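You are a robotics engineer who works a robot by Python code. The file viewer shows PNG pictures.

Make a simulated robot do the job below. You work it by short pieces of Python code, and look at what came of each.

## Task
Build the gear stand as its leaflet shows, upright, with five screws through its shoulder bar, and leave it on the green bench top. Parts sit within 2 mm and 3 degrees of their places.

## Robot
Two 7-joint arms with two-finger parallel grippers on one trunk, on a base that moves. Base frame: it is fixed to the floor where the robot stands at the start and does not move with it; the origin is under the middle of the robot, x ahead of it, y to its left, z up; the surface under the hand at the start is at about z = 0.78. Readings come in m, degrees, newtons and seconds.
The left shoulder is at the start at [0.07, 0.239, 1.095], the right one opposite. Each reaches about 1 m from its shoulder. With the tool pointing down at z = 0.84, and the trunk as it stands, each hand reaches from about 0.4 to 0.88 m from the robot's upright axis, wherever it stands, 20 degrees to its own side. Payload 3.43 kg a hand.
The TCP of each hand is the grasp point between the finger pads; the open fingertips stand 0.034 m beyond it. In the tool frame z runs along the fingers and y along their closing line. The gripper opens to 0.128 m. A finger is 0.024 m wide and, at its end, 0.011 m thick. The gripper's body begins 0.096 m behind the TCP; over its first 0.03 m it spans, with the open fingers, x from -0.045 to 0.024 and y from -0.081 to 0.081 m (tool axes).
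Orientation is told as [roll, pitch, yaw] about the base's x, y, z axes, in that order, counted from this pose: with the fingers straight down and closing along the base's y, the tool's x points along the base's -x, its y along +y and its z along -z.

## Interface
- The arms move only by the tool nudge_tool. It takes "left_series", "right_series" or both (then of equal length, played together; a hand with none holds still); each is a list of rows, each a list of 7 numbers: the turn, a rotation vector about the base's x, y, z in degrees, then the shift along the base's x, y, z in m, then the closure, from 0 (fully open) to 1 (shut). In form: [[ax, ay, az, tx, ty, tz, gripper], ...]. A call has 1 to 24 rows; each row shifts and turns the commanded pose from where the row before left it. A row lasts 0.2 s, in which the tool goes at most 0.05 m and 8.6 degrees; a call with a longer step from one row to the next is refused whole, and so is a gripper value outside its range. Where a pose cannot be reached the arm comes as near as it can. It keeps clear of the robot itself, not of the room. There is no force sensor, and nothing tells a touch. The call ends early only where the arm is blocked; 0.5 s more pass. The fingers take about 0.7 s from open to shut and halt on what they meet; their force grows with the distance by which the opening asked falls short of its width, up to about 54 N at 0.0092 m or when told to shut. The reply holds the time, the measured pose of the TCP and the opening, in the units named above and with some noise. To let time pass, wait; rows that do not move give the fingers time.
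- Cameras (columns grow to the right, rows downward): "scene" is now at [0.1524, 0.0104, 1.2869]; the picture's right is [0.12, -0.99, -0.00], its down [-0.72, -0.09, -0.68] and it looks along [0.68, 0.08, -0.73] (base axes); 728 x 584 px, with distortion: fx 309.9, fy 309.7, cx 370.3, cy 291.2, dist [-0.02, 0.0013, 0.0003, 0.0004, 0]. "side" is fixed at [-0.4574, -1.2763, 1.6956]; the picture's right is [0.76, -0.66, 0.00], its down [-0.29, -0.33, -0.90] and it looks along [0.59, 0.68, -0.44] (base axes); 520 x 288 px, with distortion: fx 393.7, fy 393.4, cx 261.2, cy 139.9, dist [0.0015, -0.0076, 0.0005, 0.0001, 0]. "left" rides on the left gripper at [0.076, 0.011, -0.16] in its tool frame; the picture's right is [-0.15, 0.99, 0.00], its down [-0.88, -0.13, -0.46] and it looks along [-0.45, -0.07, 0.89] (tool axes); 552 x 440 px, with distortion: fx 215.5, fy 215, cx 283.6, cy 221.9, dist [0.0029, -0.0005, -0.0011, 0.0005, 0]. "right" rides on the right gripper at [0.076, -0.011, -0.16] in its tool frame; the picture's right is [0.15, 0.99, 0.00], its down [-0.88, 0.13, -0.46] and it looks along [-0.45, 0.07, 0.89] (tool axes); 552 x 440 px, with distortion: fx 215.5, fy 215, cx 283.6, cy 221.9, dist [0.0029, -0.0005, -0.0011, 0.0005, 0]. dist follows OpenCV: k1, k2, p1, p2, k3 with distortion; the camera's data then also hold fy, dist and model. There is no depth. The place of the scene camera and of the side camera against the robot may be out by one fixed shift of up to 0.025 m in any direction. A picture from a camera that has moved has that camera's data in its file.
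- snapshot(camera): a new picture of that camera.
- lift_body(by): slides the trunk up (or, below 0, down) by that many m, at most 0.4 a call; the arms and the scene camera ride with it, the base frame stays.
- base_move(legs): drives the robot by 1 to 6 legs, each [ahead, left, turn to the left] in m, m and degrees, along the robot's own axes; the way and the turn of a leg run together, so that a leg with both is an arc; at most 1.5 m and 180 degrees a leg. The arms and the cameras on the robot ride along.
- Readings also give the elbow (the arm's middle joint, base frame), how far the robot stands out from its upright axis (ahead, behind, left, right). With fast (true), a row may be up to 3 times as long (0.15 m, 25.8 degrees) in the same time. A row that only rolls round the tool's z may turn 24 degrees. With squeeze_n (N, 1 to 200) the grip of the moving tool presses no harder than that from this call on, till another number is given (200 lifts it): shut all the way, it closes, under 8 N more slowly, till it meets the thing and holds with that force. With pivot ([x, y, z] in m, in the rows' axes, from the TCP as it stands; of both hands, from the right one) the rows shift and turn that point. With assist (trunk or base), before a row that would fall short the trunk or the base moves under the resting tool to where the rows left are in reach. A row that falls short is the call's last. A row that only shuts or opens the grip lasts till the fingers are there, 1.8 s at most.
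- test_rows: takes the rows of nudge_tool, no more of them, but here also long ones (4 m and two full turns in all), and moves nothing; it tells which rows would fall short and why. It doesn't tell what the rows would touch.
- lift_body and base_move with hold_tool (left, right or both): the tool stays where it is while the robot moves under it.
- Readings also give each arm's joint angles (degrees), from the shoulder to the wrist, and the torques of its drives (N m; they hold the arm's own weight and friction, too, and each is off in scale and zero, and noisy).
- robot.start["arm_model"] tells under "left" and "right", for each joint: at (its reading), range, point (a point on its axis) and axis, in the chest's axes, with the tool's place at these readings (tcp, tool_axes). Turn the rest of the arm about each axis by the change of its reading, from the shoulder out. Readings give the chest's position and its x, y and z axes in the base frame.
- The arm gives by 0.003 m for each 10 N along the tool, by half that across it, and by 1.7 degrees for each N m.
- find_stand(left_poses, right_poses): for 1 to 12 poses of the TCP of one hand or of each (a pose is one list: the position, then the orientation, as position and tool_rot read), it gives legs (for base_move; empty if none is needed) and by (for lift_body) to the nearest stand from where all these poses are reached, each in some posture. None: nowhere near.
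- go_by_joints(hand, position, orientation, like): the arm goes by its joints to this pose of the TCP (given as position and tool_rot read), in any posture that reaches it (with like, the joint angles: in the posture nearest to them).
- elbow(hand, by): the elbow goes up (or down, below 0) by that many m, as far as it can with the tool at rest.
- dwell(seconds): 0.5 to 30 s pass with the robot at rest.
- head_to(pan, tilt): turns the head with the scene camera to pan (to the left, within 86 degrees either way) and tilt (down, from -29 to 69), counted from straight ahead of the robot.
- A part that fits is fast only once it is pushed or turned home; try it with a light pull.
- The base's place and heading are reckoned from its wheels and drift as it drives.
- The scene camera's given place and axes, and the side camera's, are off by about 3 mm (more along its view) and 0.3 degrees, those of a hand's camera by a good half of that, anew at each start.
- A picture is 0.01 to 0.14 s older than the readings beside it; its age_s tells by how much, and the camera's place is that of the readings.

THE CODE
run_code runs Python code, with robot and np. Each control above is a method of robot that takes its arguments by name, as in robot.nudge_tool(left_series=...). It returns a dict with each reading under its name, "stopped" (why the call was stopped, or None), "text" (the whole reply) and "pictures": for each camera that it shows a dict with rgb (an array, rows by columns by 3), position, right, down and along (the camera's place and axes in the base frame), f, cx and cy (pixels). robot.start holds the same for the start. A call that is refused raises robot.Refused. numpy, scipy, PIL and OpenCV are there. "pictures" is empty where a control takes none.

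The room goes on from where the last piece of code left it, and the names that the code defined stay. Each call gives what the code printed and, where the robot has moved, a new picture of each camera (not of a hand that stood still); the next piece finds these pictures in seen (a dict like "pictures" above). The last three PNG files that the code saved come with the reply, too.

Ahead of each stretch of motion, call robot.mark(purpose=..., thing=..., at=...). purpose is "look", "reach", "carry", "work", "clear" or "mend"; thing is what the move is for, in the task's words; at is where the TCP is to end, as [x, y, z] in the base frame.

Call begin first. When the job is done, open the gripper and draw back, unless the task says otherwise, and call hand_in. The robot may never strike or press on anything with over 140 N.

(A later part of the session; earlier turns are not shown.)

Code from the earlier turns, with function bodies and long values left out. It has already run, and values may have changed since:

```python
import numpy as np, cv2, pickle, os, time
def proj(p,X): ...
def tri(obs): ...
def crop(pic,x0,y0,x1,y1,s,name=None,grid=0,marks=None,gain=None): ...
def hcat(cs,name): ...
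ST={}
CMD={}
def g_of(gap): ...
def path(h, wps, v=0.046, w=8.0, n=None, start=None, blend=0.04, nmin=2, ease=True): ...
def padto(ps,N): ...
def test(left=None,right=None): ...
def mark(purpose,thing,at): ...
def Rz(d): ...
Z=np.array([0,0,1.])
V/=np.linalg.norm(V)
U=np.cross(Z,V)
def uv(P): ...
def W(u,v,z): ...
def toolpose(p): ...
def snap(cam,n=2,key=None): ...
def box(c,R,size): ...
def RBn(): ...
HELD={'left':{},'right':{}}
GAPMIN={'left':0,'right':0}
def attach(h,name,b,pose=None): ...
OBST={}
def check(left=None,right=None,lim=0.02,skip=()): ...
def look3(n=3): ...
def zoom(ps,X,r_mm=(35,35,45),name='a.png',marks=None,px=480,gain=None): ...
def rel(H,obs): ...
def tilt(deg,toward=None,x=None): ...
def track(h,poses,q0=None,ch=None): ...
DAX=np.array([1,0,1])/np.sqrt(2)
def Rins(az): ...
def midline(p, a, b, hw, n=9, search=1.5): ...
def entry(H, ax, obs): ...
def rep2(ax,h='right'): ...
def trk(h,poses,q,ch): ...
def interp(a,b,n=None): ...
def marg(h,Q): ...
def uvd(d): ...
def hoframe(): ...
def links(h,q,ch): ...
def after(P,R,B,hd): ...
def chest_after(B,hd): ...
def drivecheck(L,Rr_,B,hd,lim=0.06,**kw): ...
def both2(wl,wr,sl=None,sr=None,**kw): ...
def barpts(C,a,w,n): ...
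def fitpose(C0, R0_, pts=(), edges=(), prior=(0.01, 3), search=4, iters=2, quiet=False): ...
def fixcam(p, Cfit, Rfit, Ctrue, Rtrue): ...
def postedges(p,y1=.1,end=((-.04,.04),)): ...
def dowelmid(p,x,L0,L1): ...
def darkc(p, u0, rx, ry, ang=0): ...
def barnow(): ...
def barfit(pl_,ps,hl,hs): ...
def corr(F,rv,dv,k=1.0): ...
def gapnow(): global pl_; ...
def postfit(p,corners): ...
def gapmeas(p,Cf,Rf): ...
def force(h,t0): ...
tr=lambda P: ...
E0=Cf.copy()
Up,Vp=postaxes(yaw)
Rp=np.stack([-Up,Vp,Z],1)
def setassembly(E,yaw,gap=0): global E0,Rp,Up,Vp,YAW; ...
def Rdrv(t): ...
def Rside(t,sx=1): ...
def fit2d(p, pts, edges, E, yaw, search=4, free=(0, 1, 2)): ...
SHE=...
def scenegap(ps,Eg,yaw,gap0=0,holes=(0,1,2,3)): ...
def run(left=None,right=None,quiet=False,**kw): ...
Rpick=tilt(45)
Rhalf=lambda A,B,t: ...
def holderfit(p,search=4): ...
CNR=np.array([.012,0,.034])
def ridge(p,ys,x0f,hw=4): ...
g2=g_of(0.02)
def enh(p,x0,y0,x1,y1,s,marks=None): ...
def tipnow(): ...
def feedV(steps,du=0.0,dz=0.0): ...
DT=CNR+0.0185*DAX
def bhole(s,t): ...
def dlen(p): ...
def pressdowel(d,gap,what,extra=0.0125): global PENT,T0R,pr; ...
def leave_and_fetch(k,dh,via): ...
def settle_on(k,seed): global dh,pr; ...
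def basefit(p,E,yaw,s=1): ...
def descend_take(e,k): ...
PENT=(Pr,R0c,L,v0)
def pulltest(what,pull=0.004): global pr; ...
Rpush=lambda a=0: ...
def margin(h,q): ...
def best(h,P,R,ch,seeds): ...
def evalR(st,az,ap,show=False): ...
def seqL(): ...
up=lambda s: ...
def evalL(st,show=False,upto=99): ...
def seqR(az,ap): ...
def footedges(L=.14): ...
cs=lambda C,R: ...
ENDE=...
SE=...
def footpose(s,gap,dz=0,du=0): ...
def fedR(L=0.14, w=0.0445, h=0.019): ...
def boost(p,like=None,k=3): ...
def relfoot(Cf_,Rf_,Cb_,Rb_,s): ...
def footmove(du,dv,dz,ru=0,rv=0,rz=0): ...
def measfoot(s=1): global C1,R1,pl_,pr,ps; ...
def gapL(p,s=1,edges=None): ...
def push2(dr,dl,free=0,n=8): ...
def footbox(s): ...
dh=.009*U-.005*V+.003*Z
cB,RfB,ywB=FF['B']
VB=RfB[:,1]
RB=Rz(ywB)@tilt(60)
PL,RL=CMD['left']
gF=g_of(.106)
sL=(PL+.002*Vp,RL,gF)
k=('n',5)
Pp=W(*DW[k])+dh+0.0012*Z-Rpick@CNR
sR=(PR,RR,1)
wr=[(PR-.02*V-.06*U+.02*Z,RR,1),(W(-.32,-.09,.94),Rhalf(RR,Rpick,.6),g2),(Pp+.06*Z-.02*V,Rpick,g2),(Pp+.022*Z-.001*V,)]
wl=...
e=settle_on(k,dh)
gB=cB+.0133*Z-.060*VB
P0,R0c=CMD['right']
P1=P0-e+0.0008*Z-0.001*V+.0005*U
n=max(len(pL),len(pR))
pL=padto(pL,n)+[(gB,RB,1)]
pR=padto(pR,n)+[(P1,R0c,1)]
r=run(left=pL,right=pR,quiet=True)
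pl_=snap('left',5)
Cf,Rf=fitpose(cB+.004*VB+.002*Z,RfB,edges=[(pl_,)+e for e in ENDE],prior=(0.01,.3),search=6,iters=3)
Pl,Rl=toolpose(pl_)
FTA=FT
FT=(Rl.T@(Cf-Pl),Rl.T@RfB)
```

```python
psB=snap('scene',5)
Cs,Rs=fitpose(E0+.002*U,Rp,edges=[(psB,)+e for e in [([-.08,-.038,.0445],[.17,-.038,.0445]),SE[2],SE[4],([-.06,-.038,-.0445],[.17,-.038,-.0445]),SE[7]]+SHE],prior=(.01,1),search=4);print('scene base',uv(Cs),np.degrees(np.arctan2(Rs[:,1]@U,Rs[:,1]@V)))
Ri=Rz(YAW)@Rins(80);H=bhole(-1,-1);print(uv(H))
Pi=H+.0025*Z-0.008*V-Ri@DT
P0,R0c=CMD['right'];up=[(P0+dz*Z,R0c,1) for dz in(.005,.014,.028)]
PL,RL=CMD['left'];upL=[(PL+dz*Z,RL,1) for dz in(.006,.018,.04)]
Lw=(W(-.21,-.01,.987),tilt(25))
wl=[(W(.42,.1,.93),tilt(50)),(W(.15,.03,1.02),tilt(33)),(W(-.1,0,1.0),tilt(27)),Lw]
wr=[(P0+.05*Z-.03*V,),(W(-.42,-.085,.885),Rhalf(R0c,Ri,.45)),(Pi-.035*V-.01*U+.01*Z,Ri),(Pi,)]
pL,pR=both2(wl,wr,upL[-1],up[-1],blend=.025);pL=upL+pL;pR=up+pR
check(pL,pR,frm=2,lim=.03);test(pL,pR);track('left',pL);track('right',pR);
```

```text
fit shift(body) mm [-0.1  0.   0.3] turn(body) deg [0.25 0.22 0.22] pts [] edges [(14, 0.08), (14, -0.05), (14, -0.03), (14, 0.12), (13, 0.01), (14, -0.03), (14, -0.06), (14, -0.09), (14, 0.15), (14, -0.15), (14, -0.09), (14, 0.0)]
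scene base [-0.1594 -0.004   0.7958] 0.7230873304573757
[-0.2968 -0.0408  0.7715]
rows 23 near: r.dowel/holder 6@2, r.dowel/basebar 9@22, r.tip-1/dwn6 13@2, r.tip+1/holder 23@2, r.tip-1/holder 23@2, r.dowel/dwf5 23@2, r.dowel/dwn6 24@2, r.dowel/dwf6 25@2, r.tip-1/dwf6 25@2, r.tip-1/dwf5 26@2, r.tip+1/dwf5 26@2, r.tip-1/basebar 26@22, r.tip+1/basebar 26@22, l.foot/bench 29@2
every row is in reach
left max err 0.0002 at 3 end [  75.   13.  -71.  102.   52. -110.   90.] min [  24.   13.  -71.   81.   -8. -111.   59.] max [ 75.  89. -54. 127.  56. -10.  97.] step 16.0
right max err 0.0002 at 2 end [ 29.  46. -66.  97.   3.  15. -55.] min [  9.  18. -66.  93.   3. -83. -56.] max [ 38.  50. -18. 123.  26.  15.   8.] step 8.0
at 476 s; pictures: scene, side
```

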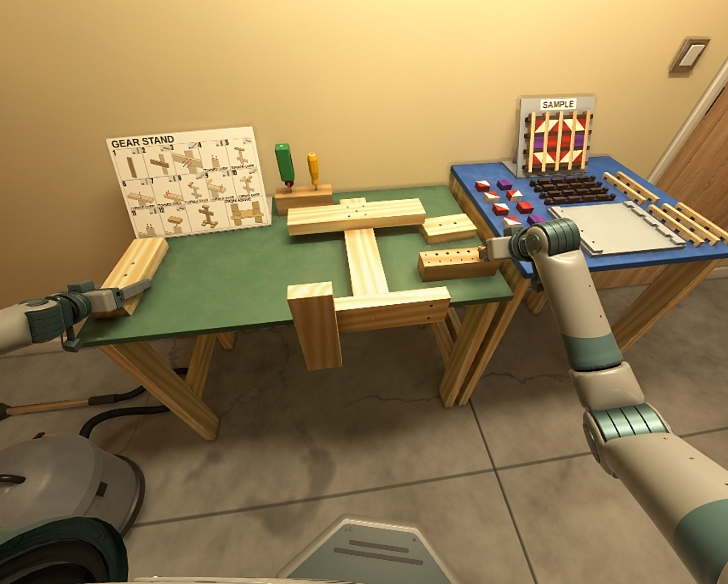

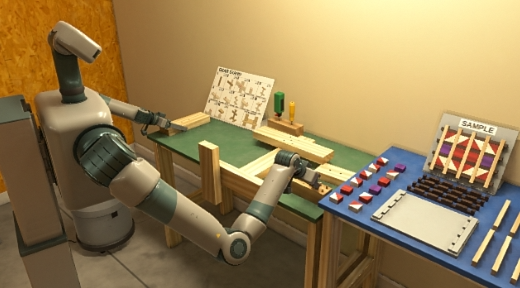

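```python
for az in(80,70,60,50,40):
    Ri=Rz(YAW)@Rins(az);Pi=H+.0025*Z-0.008*V-Ri@DT
    wr=[(P0+.05*Z-.03*V,),(W(-.40,-.075,.885),Rhalf(R0c,Ri,.45)),(Pi-.035*V-.01*U+.01*Z,Ri),(Pi,)]
    pR=up+path('right',wr,start=up[-1],blend=.025);print(az,len(pR),end=' ');track('right',pR)
```

```text
80 23 right max err 0.0002 at 2 end [ 28.  46. -65.  97.   0.  15. -53.] min [ 10.  18. -65.  93.   0. -83. -54.] max [ 38.  50. -18. 122.  26.  15.   8.] step 8.0
70 24 right max err 0.0002 at 2 end [ 35.  49. -73. 102.   7.   5. -62.] min [ 13.  18. -73.  93.   7. -84. -63.] max [ 38.  53. -18. 123.  26.   5.   8.] step 7.0
60 24 right max err 0.0002 at 2 end [ 40.  50. -78. 107.  15.  -6. -75.] min [ 16.  18. -78.  93.  15. -84. -75.] max [ 40.  54. -18. 123.  26.  -6.   8.] step 6.0
50 25 right max err 0.0002 at 2 end [ 41.  50. -77. 111.  21. -18. -87.] min [ 19.  18. -77.  93.  20. -84. -87.] max [ 41.  54. -18. 124.  26. -18.   8.] step 6.0
40 26 right max err 0.0002 at 2 end [ 41.  48. -74. 115.  22. -31. -95.] min [ 22.  18. -74.  93.  20. -84. -95.] max [ 41.  52. -18. 125.  27. -31.   8.] step 6.0
at 476 s; pictures: none, as the robot has not moved
```

```python
Ri=Rz(YAW)@Rins(83);Pi=H+.0025*Z-0.008*V-Ri@DT
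wr=[(P0+.05*Z-.03*V,),(W(-.41,-.08,.885),Rhalf(R0c,Ri,.45)),(Pi-.035*V-.01*U+.01*Z,Ri),(Pi,)]
pL,pR=both2(wl,wr,upL[-1],up[-1],blend=.025);pL=upL+pL;pR=up+pR
check(pL,pR,frm=2,lim=.02);test(pL,pR)
mark('carry','dowel to the lower hole at the right end',Pi)
r=run(left=pL,right=pR,quiet=True);print(r['stopped'],ST['left_joint angles'],ST['right_joint angles']);rep2(V)
pr,pl_,ps=look3(5)
P,R=toolpose(pr);tip=P+R@DT
zoom([pr,pl_],H+.002*Z,(30,45),'a.png',marks=np.array([H+.002*Z,tip]),px=600,gain=.7)
```

```text
rows 23 near: r.dowel/holder 6@2, r.dowel/basebar 9@22, r.tip-1/dwn6 13@2
every row is in reach
None [83.7, 15.7, -81.7, 103.8, 60.5, -101.9, 97.4] [25.8, 45.4, -62.3, 96.9, -1.8, 16.8, -50.3]
t 482.0 tcp [-0.3139 -0.1004  0.7763] lag uvz [ 1.2  0.7 -0.4] gap 0.0059 rot [-0.   0.1  0.1] other [-0.2099 -0.012   0.9852] tq [16.15  7.66  6.66  6.82  0.27  0.84 -0.03]
at 482 s; pictures: scene, right, left, side, a.png
```

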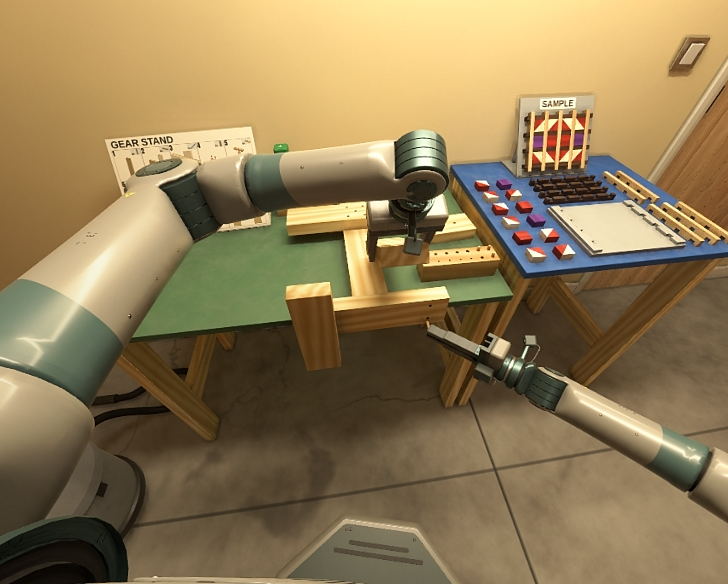

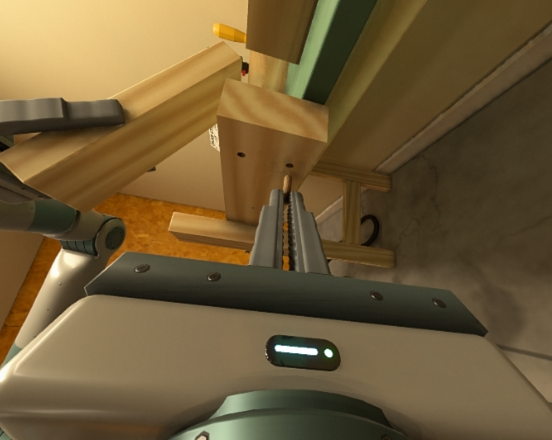

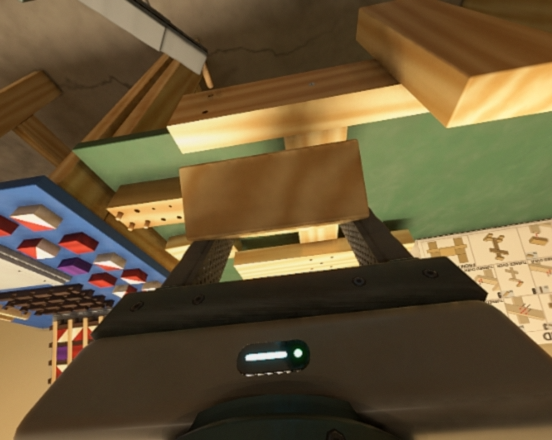

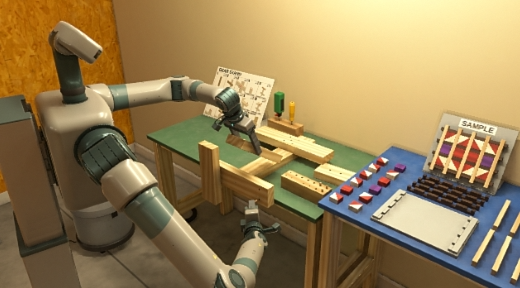

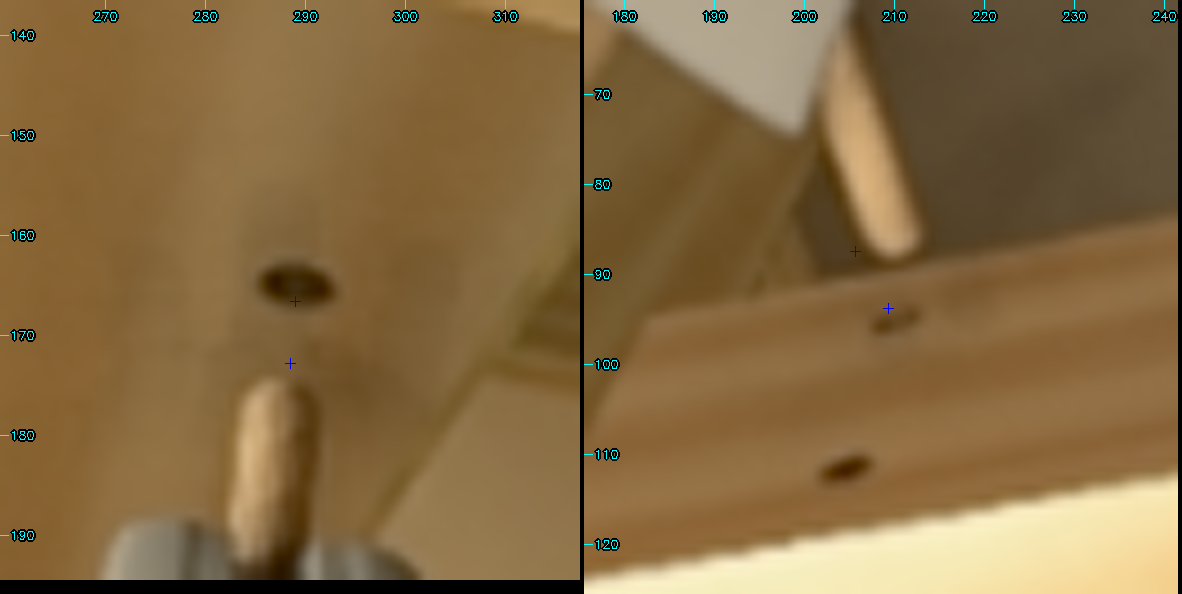

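```python
h1=darkc(pr,(289.2,165),3.9,2.2,8);h2=darkc(pl_,(210.2,95.2),2.8,1.4,-15);print(h1,h2)
mR=midline(pr,(287.4,178.5),(286.5,188),4.2,n=7);m2=midline(pl_,(205.6,73),(209.6,85),3.0,n=7)
Hh,_=tri([(pr,h1),(pl_,h2)]);print(uv(Hh),_)
d,dr=entry(H+.002*Z,Vp,[(pr,h1,*mR),(pl_,h2,*m2)])
dt=rel(H+.002*Z,[(pr,h1,(287.6,175.7)),(pl_,h2,(210.3,87.2))])
hS=darkc(ps,proj(ps,H),2,1.6,0);print(hS);zoom([ps],H,(40,),'a.png',px=600,gain=.7)
```

```text
[289.1265 165.1081] [210.1055  95.1296]
  midline [287.73 178.53] [286.6  188.01] width [7.9 8.1 8.1 8.  7.8 8.  8.1] res 0.14
  midline [205.32  73.09] [209.44  85.05] width [5.2 5.4 5.2 5.1 5.  4.9 4.9] res 0.11
[-0.2965 -0.0389  0.7735] [array([0.01, 0.06]), array([-0.01,  0.05])]
entry-hole u,v,z mm [ 3.5 -0.  -0.9] axis off deg u,v,z [-1.7 -0.   0. ]
tip-hole u,v,z mm [ 4.1 -9.3 -0.4] [array([-0.06, -0.32]), array([ 0.03, -0.28])]
[427.9023 318.5849]
at 482 s; pictures: a.png
```

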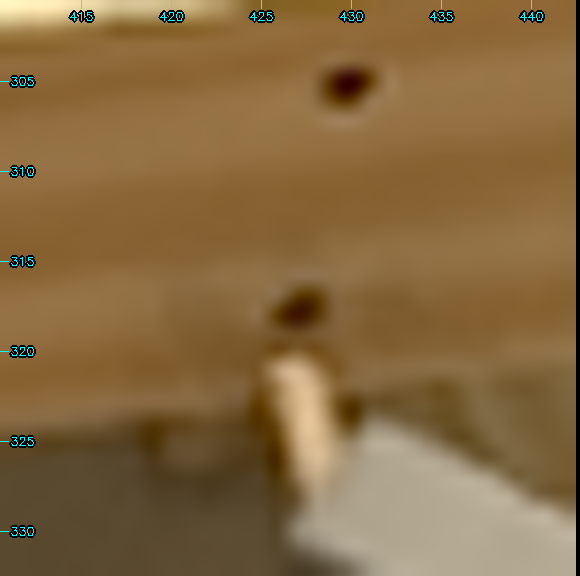

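```python
P0,R0c=CMD['right'];R2=Rz(.8)@R0c;P1=P0+(R0c-R2)@DT-.0039*U+.0006*Z+.006*Vp
run(right=path('right',[(P1,R2)],v=.003)+[(P1,R2,1)],quiet=True)
pr,pl_,ps=look3(5)
h1=darkc(pr,proj(pr,Hh),3.9,2.2,8);h2=darkc(pl_,(210.1,95.1),2.8,1.4,-15);print(h1,h2)
zoom([pr,pl_],Hh,(25,35),'a.png',marks=np.array([Hh]),px=600,gain=.7)
```

```text
[288.2924 172.9708] [209.8461  94.5869]
at 483 s; pictures: scene, right, side, a.png
```

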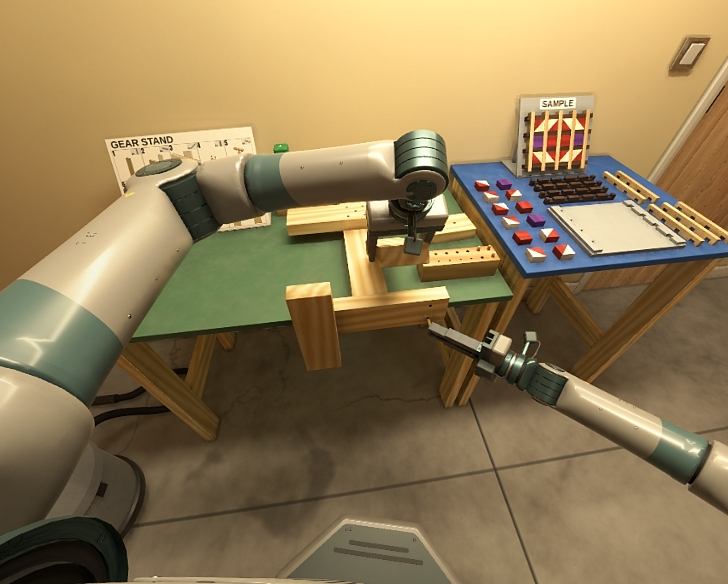

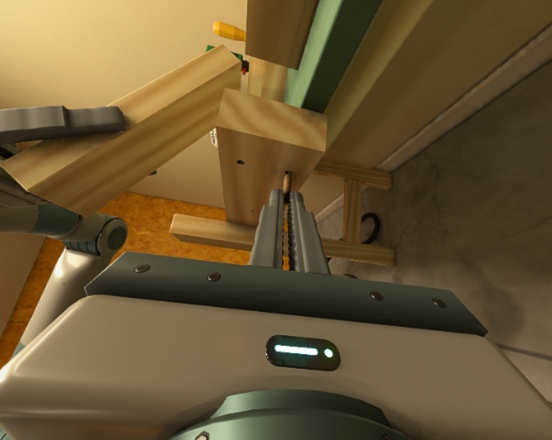

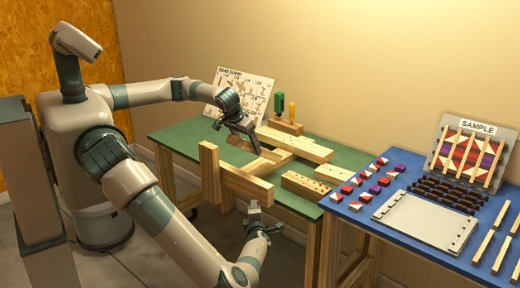

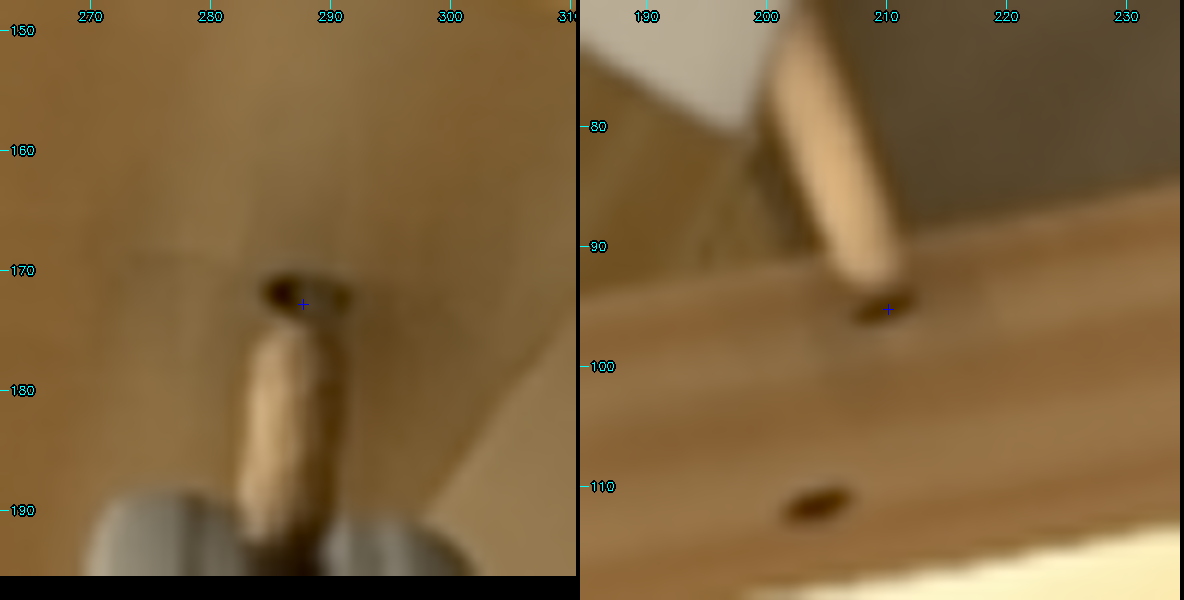

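```python
h1=np.array([288.2,172.3]);h2=np.array([209.9,95.0])
m2=midline(pl_,(204,78),(208,90),3.0,n=7)
d,dr=entry(Hh,Vp,[(pr,h1,*mR),(pl_,h2,*m2)])
dt=rel(Hh,[(pr,h1,(287.8,175.7)),(pl_,h2,(208.9,92.6))])
```

```text
midline [203.62  78.13] [207.97  90.01] width [4.9 5.1 5.  5.  5.  4.9 4.6] res 0.03
entry-hole u,v,z mm [-0.2  0.  -0.2] axis off deg u,v,z [-1.   0.  -0.1]
tip-hole u,v,z mm [ 0.1 -3.4  0.1] [array([-0.07, -0.37]), array([ 0.03, -0.32])]
at 483 s; pictures: none, as the robot has not moved
```

```python
d=np.zeros(3)
ok=pressdowel(d,0.0036,'dowel into the lower hole at the right end',0.0135)
pl_=snap('left',4)
hcat([crop(pr,262,160,312,210,12,grid=5,gain=.7),crop(pl_,185,70,235,120,12,grid=5,gain=.7)],'a.png')
```

```text
stage 1 lag 2.1 [-1.4  3.6 -0.7]
went 17.8 lag 9.0 F [-2.4 27.3 -2.8]
[(176, 53), (177, 51), (178, 49), (179, 48), (180, 47), (181, 44), (182, 42), (183, 40), (184, 38), (185, 36), (186, 29), (187, 24), (188, 23), (189, 19), (190, 14), (191, 13), (192, 12), (193, 8), (194, 7), (195, 6), (196, 5), (197, 4), (198, 3), (199, 2), (200, 2), (201, 2), (202, 2), (203, 2), (204, 2), (205, 2), (206, 5), (207, 16), (208, 46), (209, 64), (210, 58), (211, 61)]
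at 486 s; pictures: scene, right, side, a.png
```

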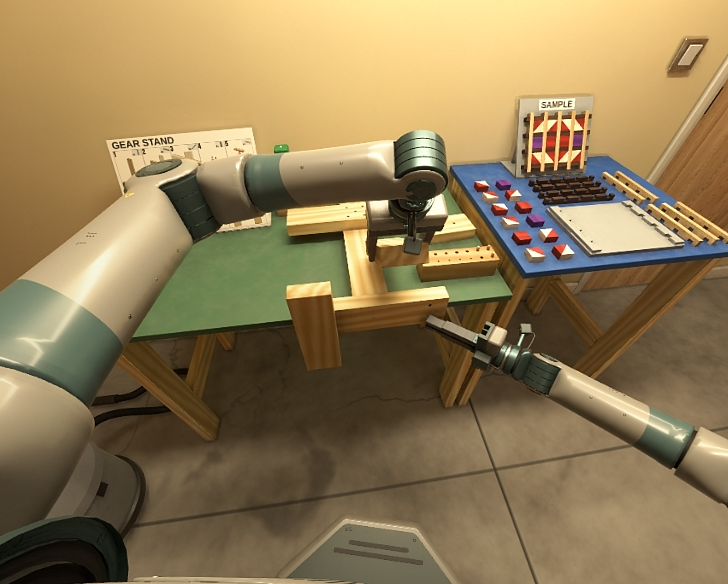

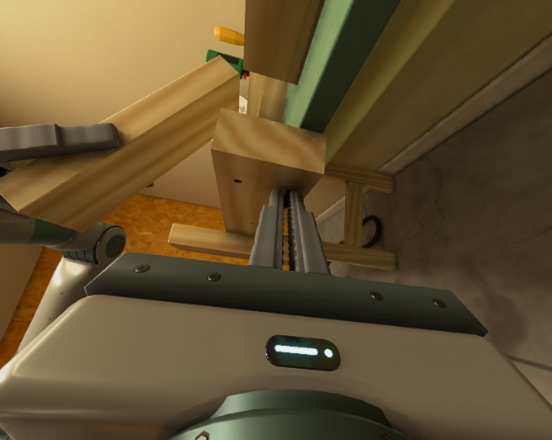

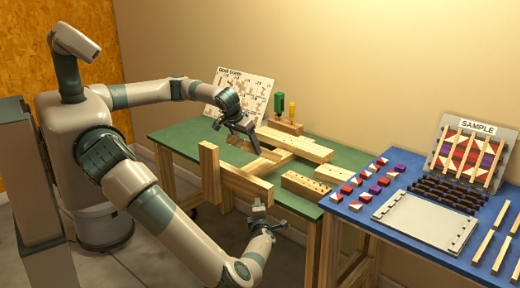

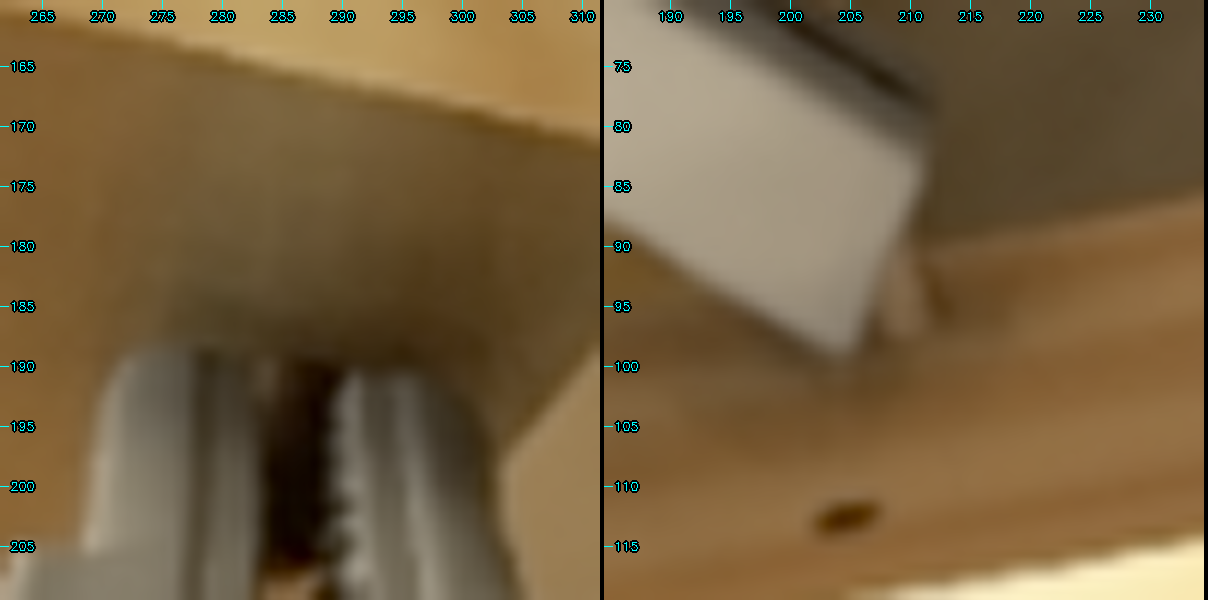

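```python
pulltest('lower dowel at the right end',0.004)
pl_=snap('left',4)
hcat([crop(pr,262,165,312,215,12,grid=5,gain=.5),crop(pl_,185,70,235,120,12,grid=5,gain=.7)],'a.png')
```

```text
moved -0.1 lag -3.9 F [-0.6 -5.6  0.4]
[(176, 53), (177, 50), (178, 48), (179, 47), (180, 46), (181, 42), (182, 39), (183, 38), (184, 35), (185, 33), (186, 28), (187, 23), (188, 22), (189, 19), (190, 13), (191, 12), (192, 11), (193, 8), (194, 6), (195, 6), (196, 5), (197, 4), (198, 3), (199, 3), (200, 2), (201, 2), (202, 2), (203, 2), (204, 3), (205, 3), (206, 5), (207, 15), (208, 37), (209, 62), (210, 57), (211, 57)]
at 487 s; pictures: scene, side, a.png
```

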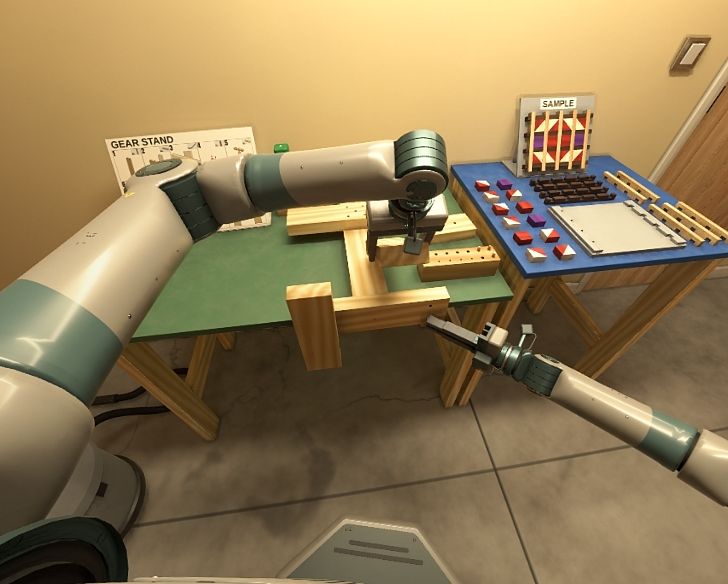

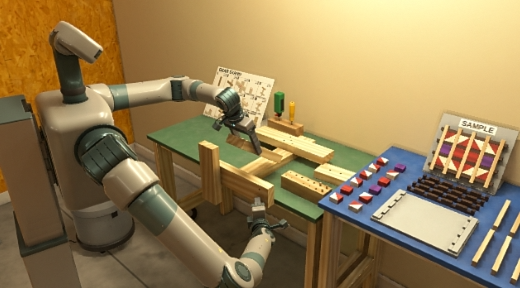

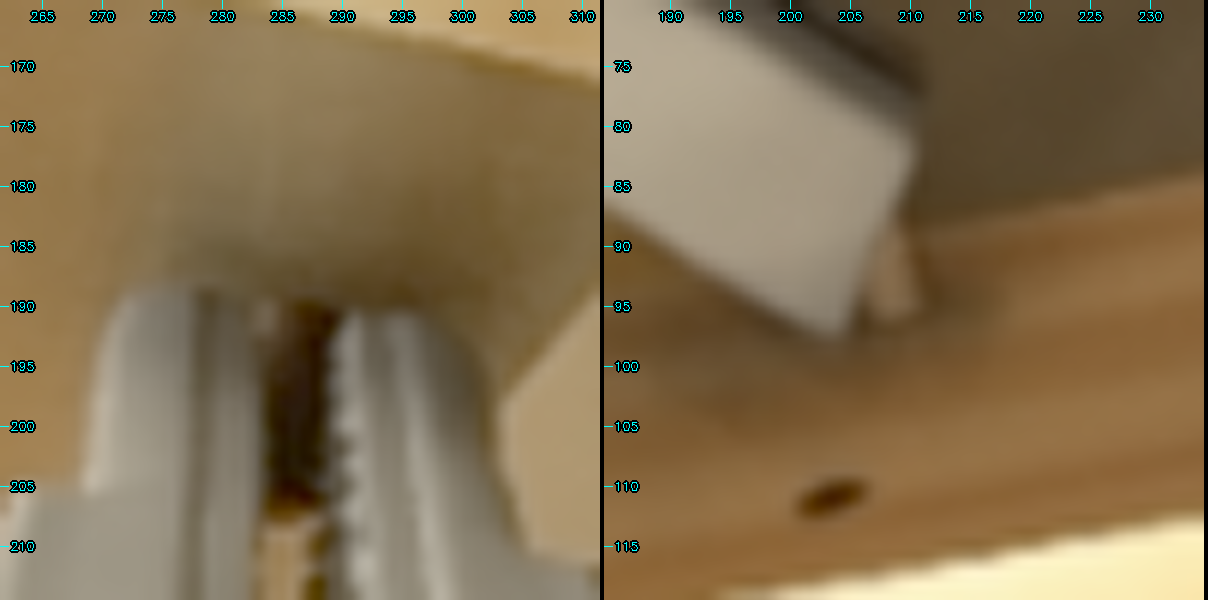

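```python
setassembly(E0+.0015*V,YAW)
OBST['bd3']=box(bhole(-1,-1)-.008*V,RBn(),[.008,.017,.008])
k=('n',6);R0c=CMD['right'][1]
pl=leave_and_fetch(k,dh,[(W(-.36,-.125,.81),Rhalf(R0c,Rpick,.1)),(W(-.43,-.075,.89),Rhalf(R0c,Rpick,.55))])[:-3]
check(right=pl,frm=1,lim=.025);test(right=pl);track('right',pl);
```

```text
rows 21 near: r.tip+1/bd3 3@1, r.tip-1/bd3 8@1, r.tip+1/basebar 10@1, r.tip-1/basebar 10@1, r.tip+1/dwn6 12@20, r.tip-1/dwn6 12@20, r.fin-1/blue 22@19
every row is in reach
right max err 0.0002 at 20 end [ 38.  22. -19.  93.  29. -77.   7.] min [ 10.  22. -65.  92.  -2. -82. -49.] max [ 39.  51. -18. 121.  30.  19.   8.] step 8.0
at 487 s; pictures: scene, side
```

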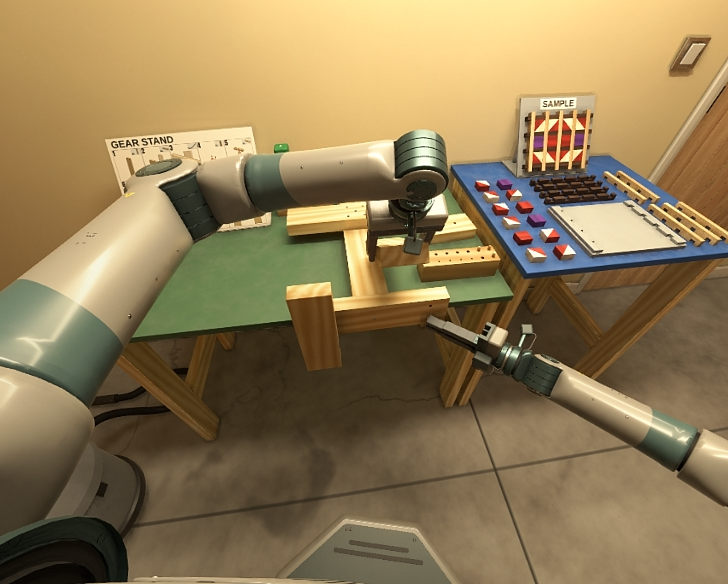

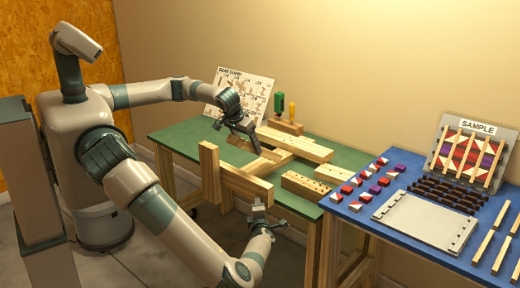

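```python
mark('reach','next dowel',pl[-1][0]-.022*Z)
r=run(right=pl,quiet=True);print(r['stopped'],ST['right_joint angles'])
e=settle_on(k,dh)
pl_=snap('left',5);crop(pl_,170,70,250,130,10,'b.png',grid=5,gain=.7);
```

```text
None [38.4, 22.6, -19.5, 93.9, 29.3, -77.3, 7.0]
holder shift u,v,z mm [ 5.9 -5.1  3.4] 5 0.56
corner - hole [-1.5 -1.9 21.4]
at 492 s; pictures: scene, right, side, a.png, b.png
```

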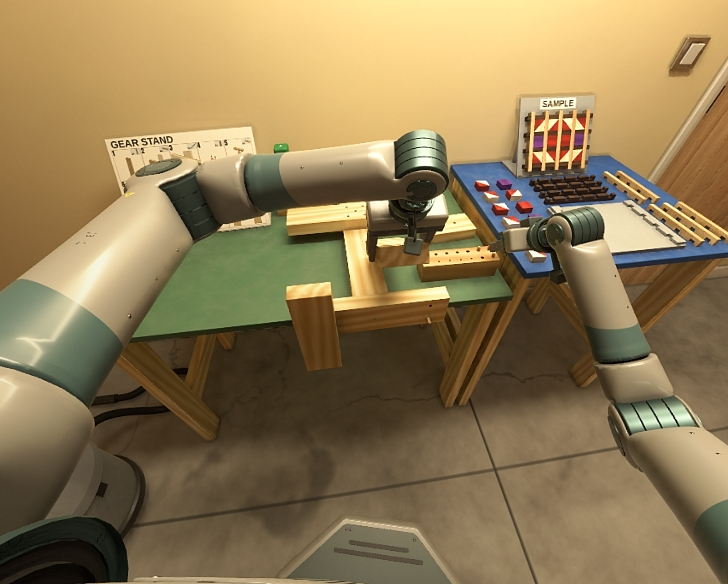

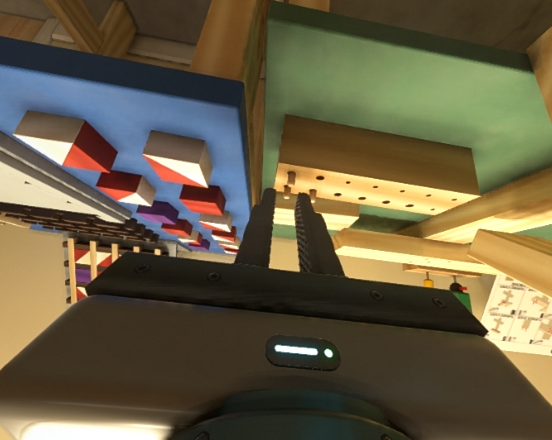

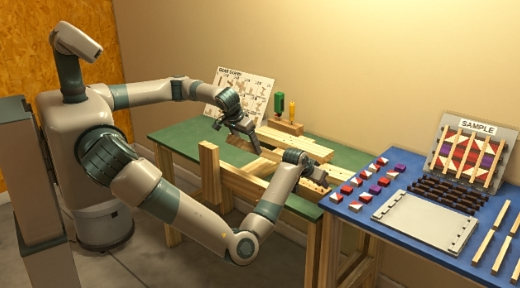

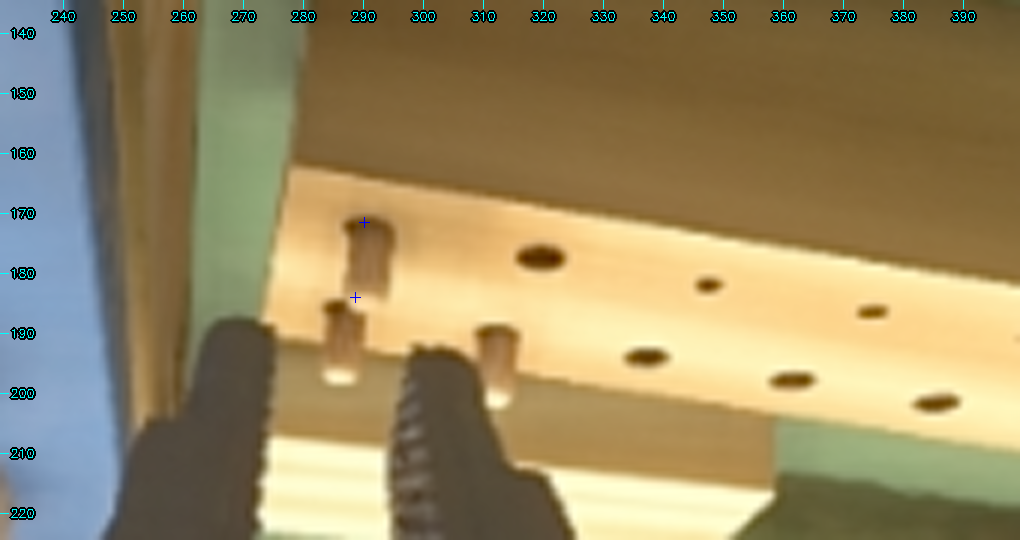

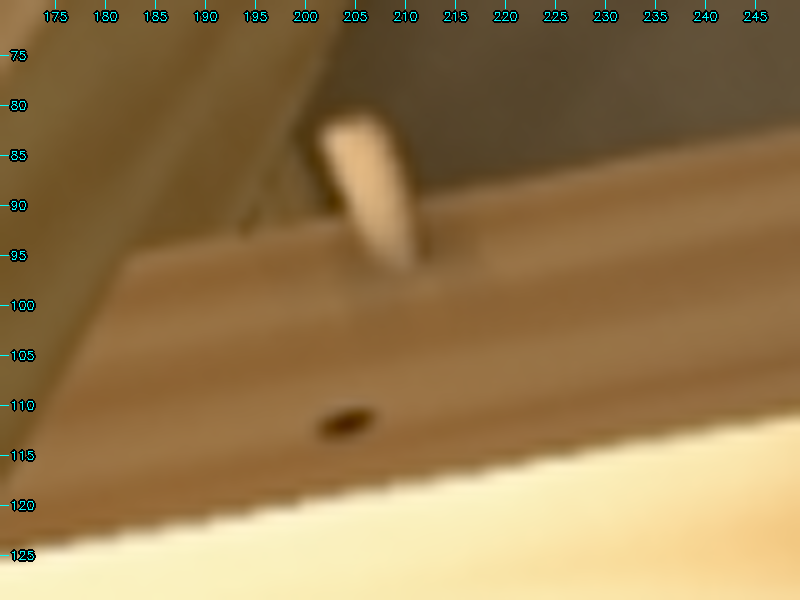

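```python
h2=darkc(pl_,(204.2,111.8),3,1.5,-15);print(h2)
up=descend_take(e-.0005*U,k)
P0,R0c=CMD['right'];Ri=PENT[1];Pi=PENT[0]+.048*Z-.002*V-.0005*U
wr=[(P0+.05*Z-.03*V,),(W(-.42,-.07,.895),Rhalf(R0c,Ri,.45)),(Pi-.03*V-.01*U+.008*Z,Ri),(Pi,)]
pR=up+path('right',wr,start=up[-1],blend=.025)+[(Pi,Ri,1)]
check(right=pR,frm=2,lim=.025);test(right=pR)
```

```text
[204.1308 111.9809]
gap 0.0059
rows 24 near: r.dowel/holder 6@2, r.dowel/basebar 7@22, r.dowel/dwf6 23@2, r.dowel/dwf5 23@2, r.tip+1/holder 23@2, r.tip-1/holder 23@2, r.tip+1/basebar 24@22, r.tip-1/basebar 24@22
every row is in reach
at 493 s; pictures: scene, right, side
```

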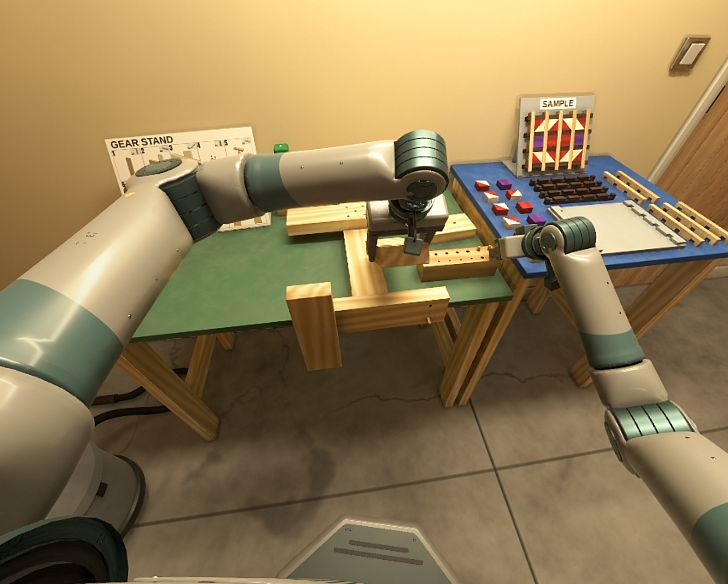

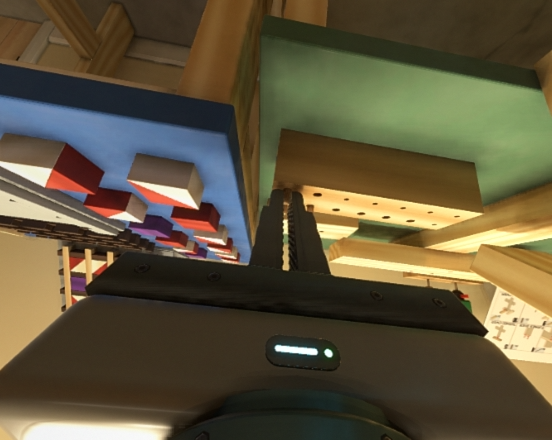

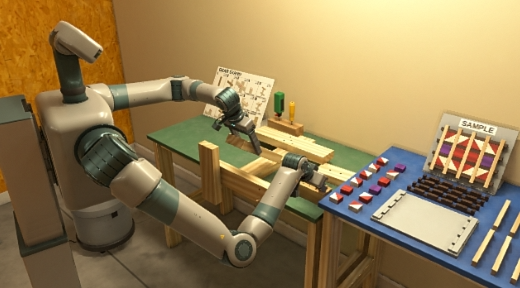

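```python
mark('carry','dowel to the upper hole at the right end',Pi)
r=run(right=pR,quiet=True);print(r['stopped'],ST['right_joint angles']);rep2(V)
pr,pl_,ps=look3(5);Hu=Hh+.048*Z
zoom([pr,pl_],Hu,(28,35),'a.png',marks=np.array([Hu]),px=600,gain=.7)
```

```text
None [31.5, 49.4, -65.8, 102.6, 1.7, 13.9, -48.7]
t 498.5 tcp [-0.3192 -0.0969  0.8248] lag uvz [ 1.4  1.4 -0.3] gap 0.0059 rot [-0.  -0.2  0.3] other [-0.2121 -0.0115  0.9858] tq [16.81  7.98  6.85  5.3   0.03  0.82  0.12]
at 499 s; pictures: scene, right, side, a.png
```

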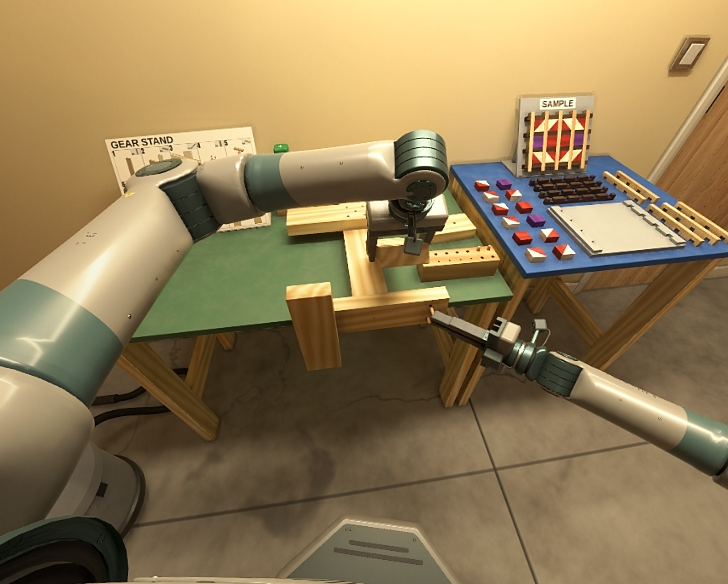

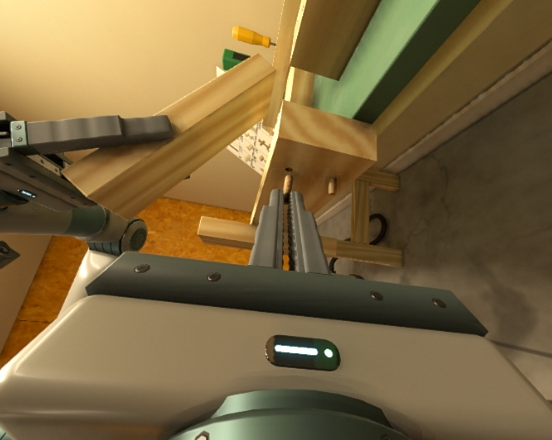

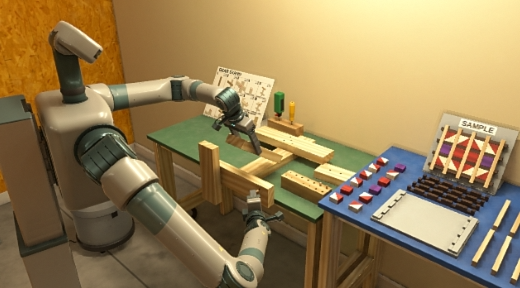

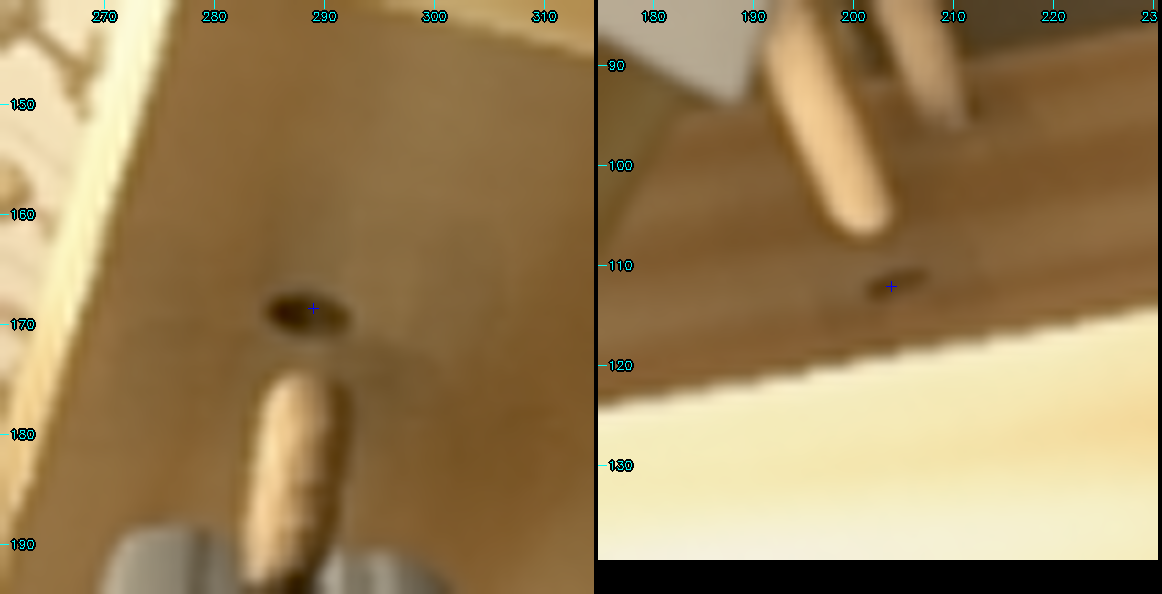

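```python
h1=darkc(pr,(288.4,169.2),3.9,2.1,8);h2=darkc(pl_,(204.3,111.8),3,1.4,-15);print(h1,h2)
mR=midline(pr,(288.1,178.5),(287,188),4.2,n=7);m2=midline(pl_,(195.5,91),(200.3,103.5),3.4,n=7)
d,dr=entry(Hu,Vp,[(pr,h1,*mR),(pl_,h2,*m2)])
dt=rel(Hu,[(pr,h1,(288.5,175.7)),(pl_,h2,(201,105.7))])
```

```text
[288.4037 169.1494] [204.2216 112.0285]
  midline [287.71 178.45] [287.31 188.04] width [6.2 6.4 8.2 6.5 8.  8.1 8.1] res 0.61
  midline [194.92  91.22] [200.33 103.49] width [5.5 5.4 5.4 5.6 5.2 5.1 5.2] res 0.04
entry-hole u,v,z mm [-0.   0.   0.3] axis off deg u,v,z [ 2.1 -0.2  3.5]
tip-hole u,v,z mm [-0.8 -7.6 -0.7] [array([-0.05, -0.18]), array([ 0.01, -0.17])]
at 499 s; pictures: none, as the robot has not moved
```

```python
mR=midline(pr,(288.4,178.5),(287.2,188),4.1,n=7,search=.9)
d,dr=entry(Hu,Vp,[(pr,h1,*mR),(pl_,h2,*m2)])
```

```text
midline [288.64 178.53] [287.23 188.  ] width [8.1 8.2 8.2 8.2 8.  8.1 8.1] res 0.1
entry-hole u,v,z mm [-0.7  0.  -1.6] axis off deg u,v,z [ 0.2 -0.  -1.7]
at 499 s; pictures: none, as the robot has not moved
```

```python
ok=pressdowel(-.0007*U-.0012*Z,0.0076,'dowel into the upper hole at the right end',0.0135)
pl_=snap('left',4)
hcat([crop(pr,262,165,342,215,8,grid=5,gain=.5),crop(pl_,180,75,230,125,10,grid=5,gain=.7)],'a.png')
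```

```text
stage 1 lag 1.4 [2.7 4.7 2.1]
went 16.7 lag 10.1 F [ 1.2 30.8 -0.8]
[(176, 49), (177, 47), (178, 46), (179, 45), (180, 45), (181, 43), (182, 41), (183, 39), (184, 38), (185, 36), (186, 31), (187, 27), (188, 27), (189, 36), (190, 33), (191, 29), (192, 26), (193, 17), (194, 13), (195, 11), (196, 8), (197, 6), (198, 5), (199, 4), (200, 4), (201, 3), (202, 3), (203, 3), (204, 4), (205, 3), (206, 5), (207, 24), (208, 77), (209, 75), (210, 69), (211, 74)]
at 502 s; pictures: scene, right, side, a.png
```

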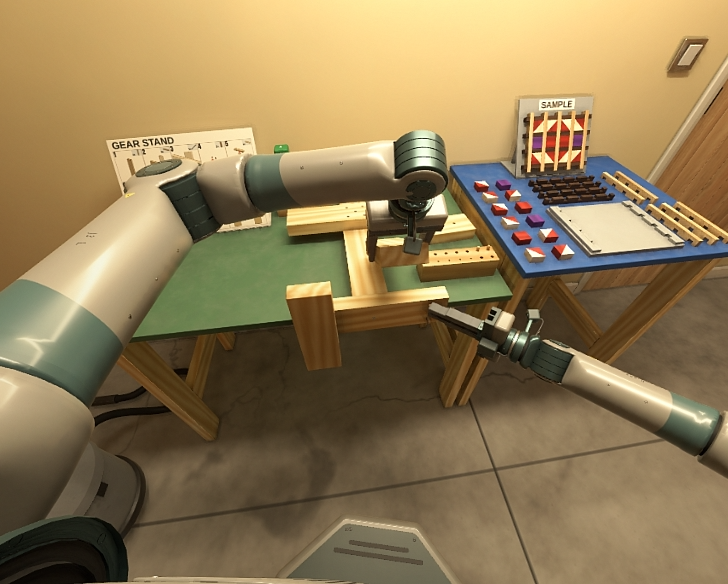

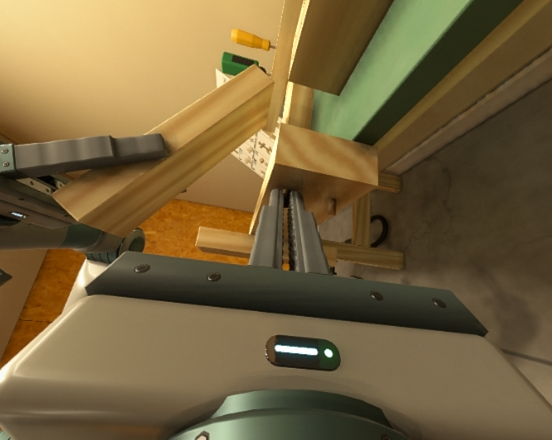

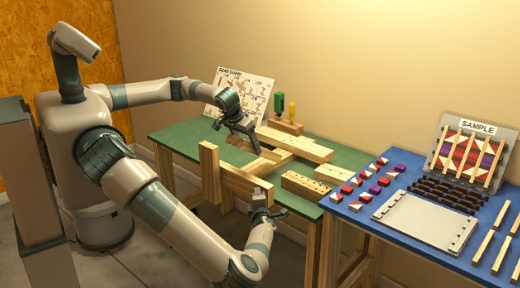

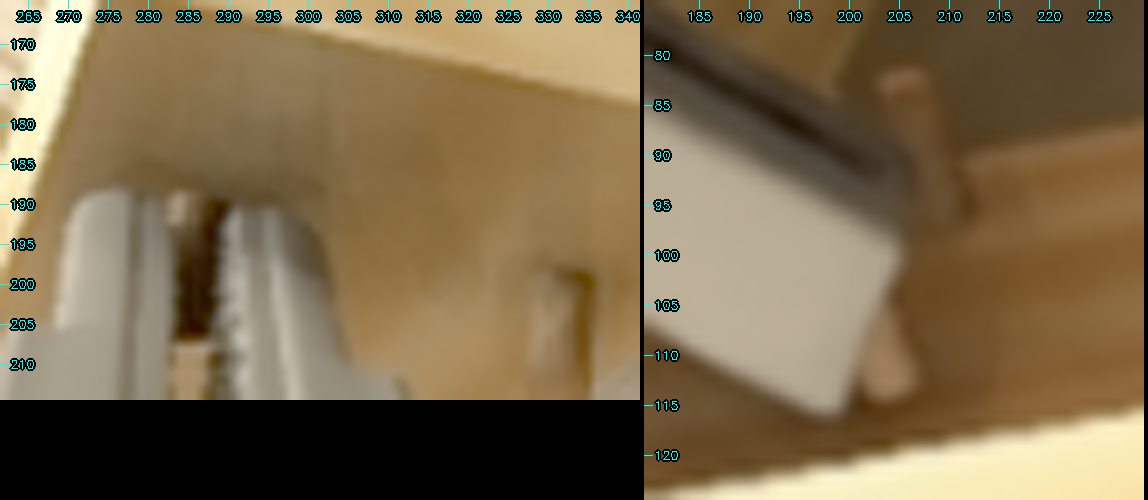

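```python
pulltest('upper dowel at the right end',0.004)
pl_=snap('left',4)
hcat([crop(pr,262,170,342,225,8,grid=5,gain=.5),crop(pl_,180,75,230,125,9,grid=5,gain=.7)],'a.png')
```

```text
moved 0.1 lag -4.1 F [ 0.9 -6.2  5.3]
[(176, 49), (177, 48), (178, 46), (179, 45), (180, 43), (181, 40), (182, 38), (183, 36), (184, 35), (185, 31), (186, 28), (187, 25), (188, 23), (189, 20), (190, 18), (191, 17), (192, 15), (193, 12), (194, 9), (195, 8), (196, 6), (197, 5), (198, 4), (199, 3), (200, 3), (201, 3), (202, 3), (203, 3), (204, 3), (205, 3), (206, 3), (207, 8), (208, 27), (209, 44), (210, 67), (211, 71)]
at 503 s; pictures: scene, side, a.png
```

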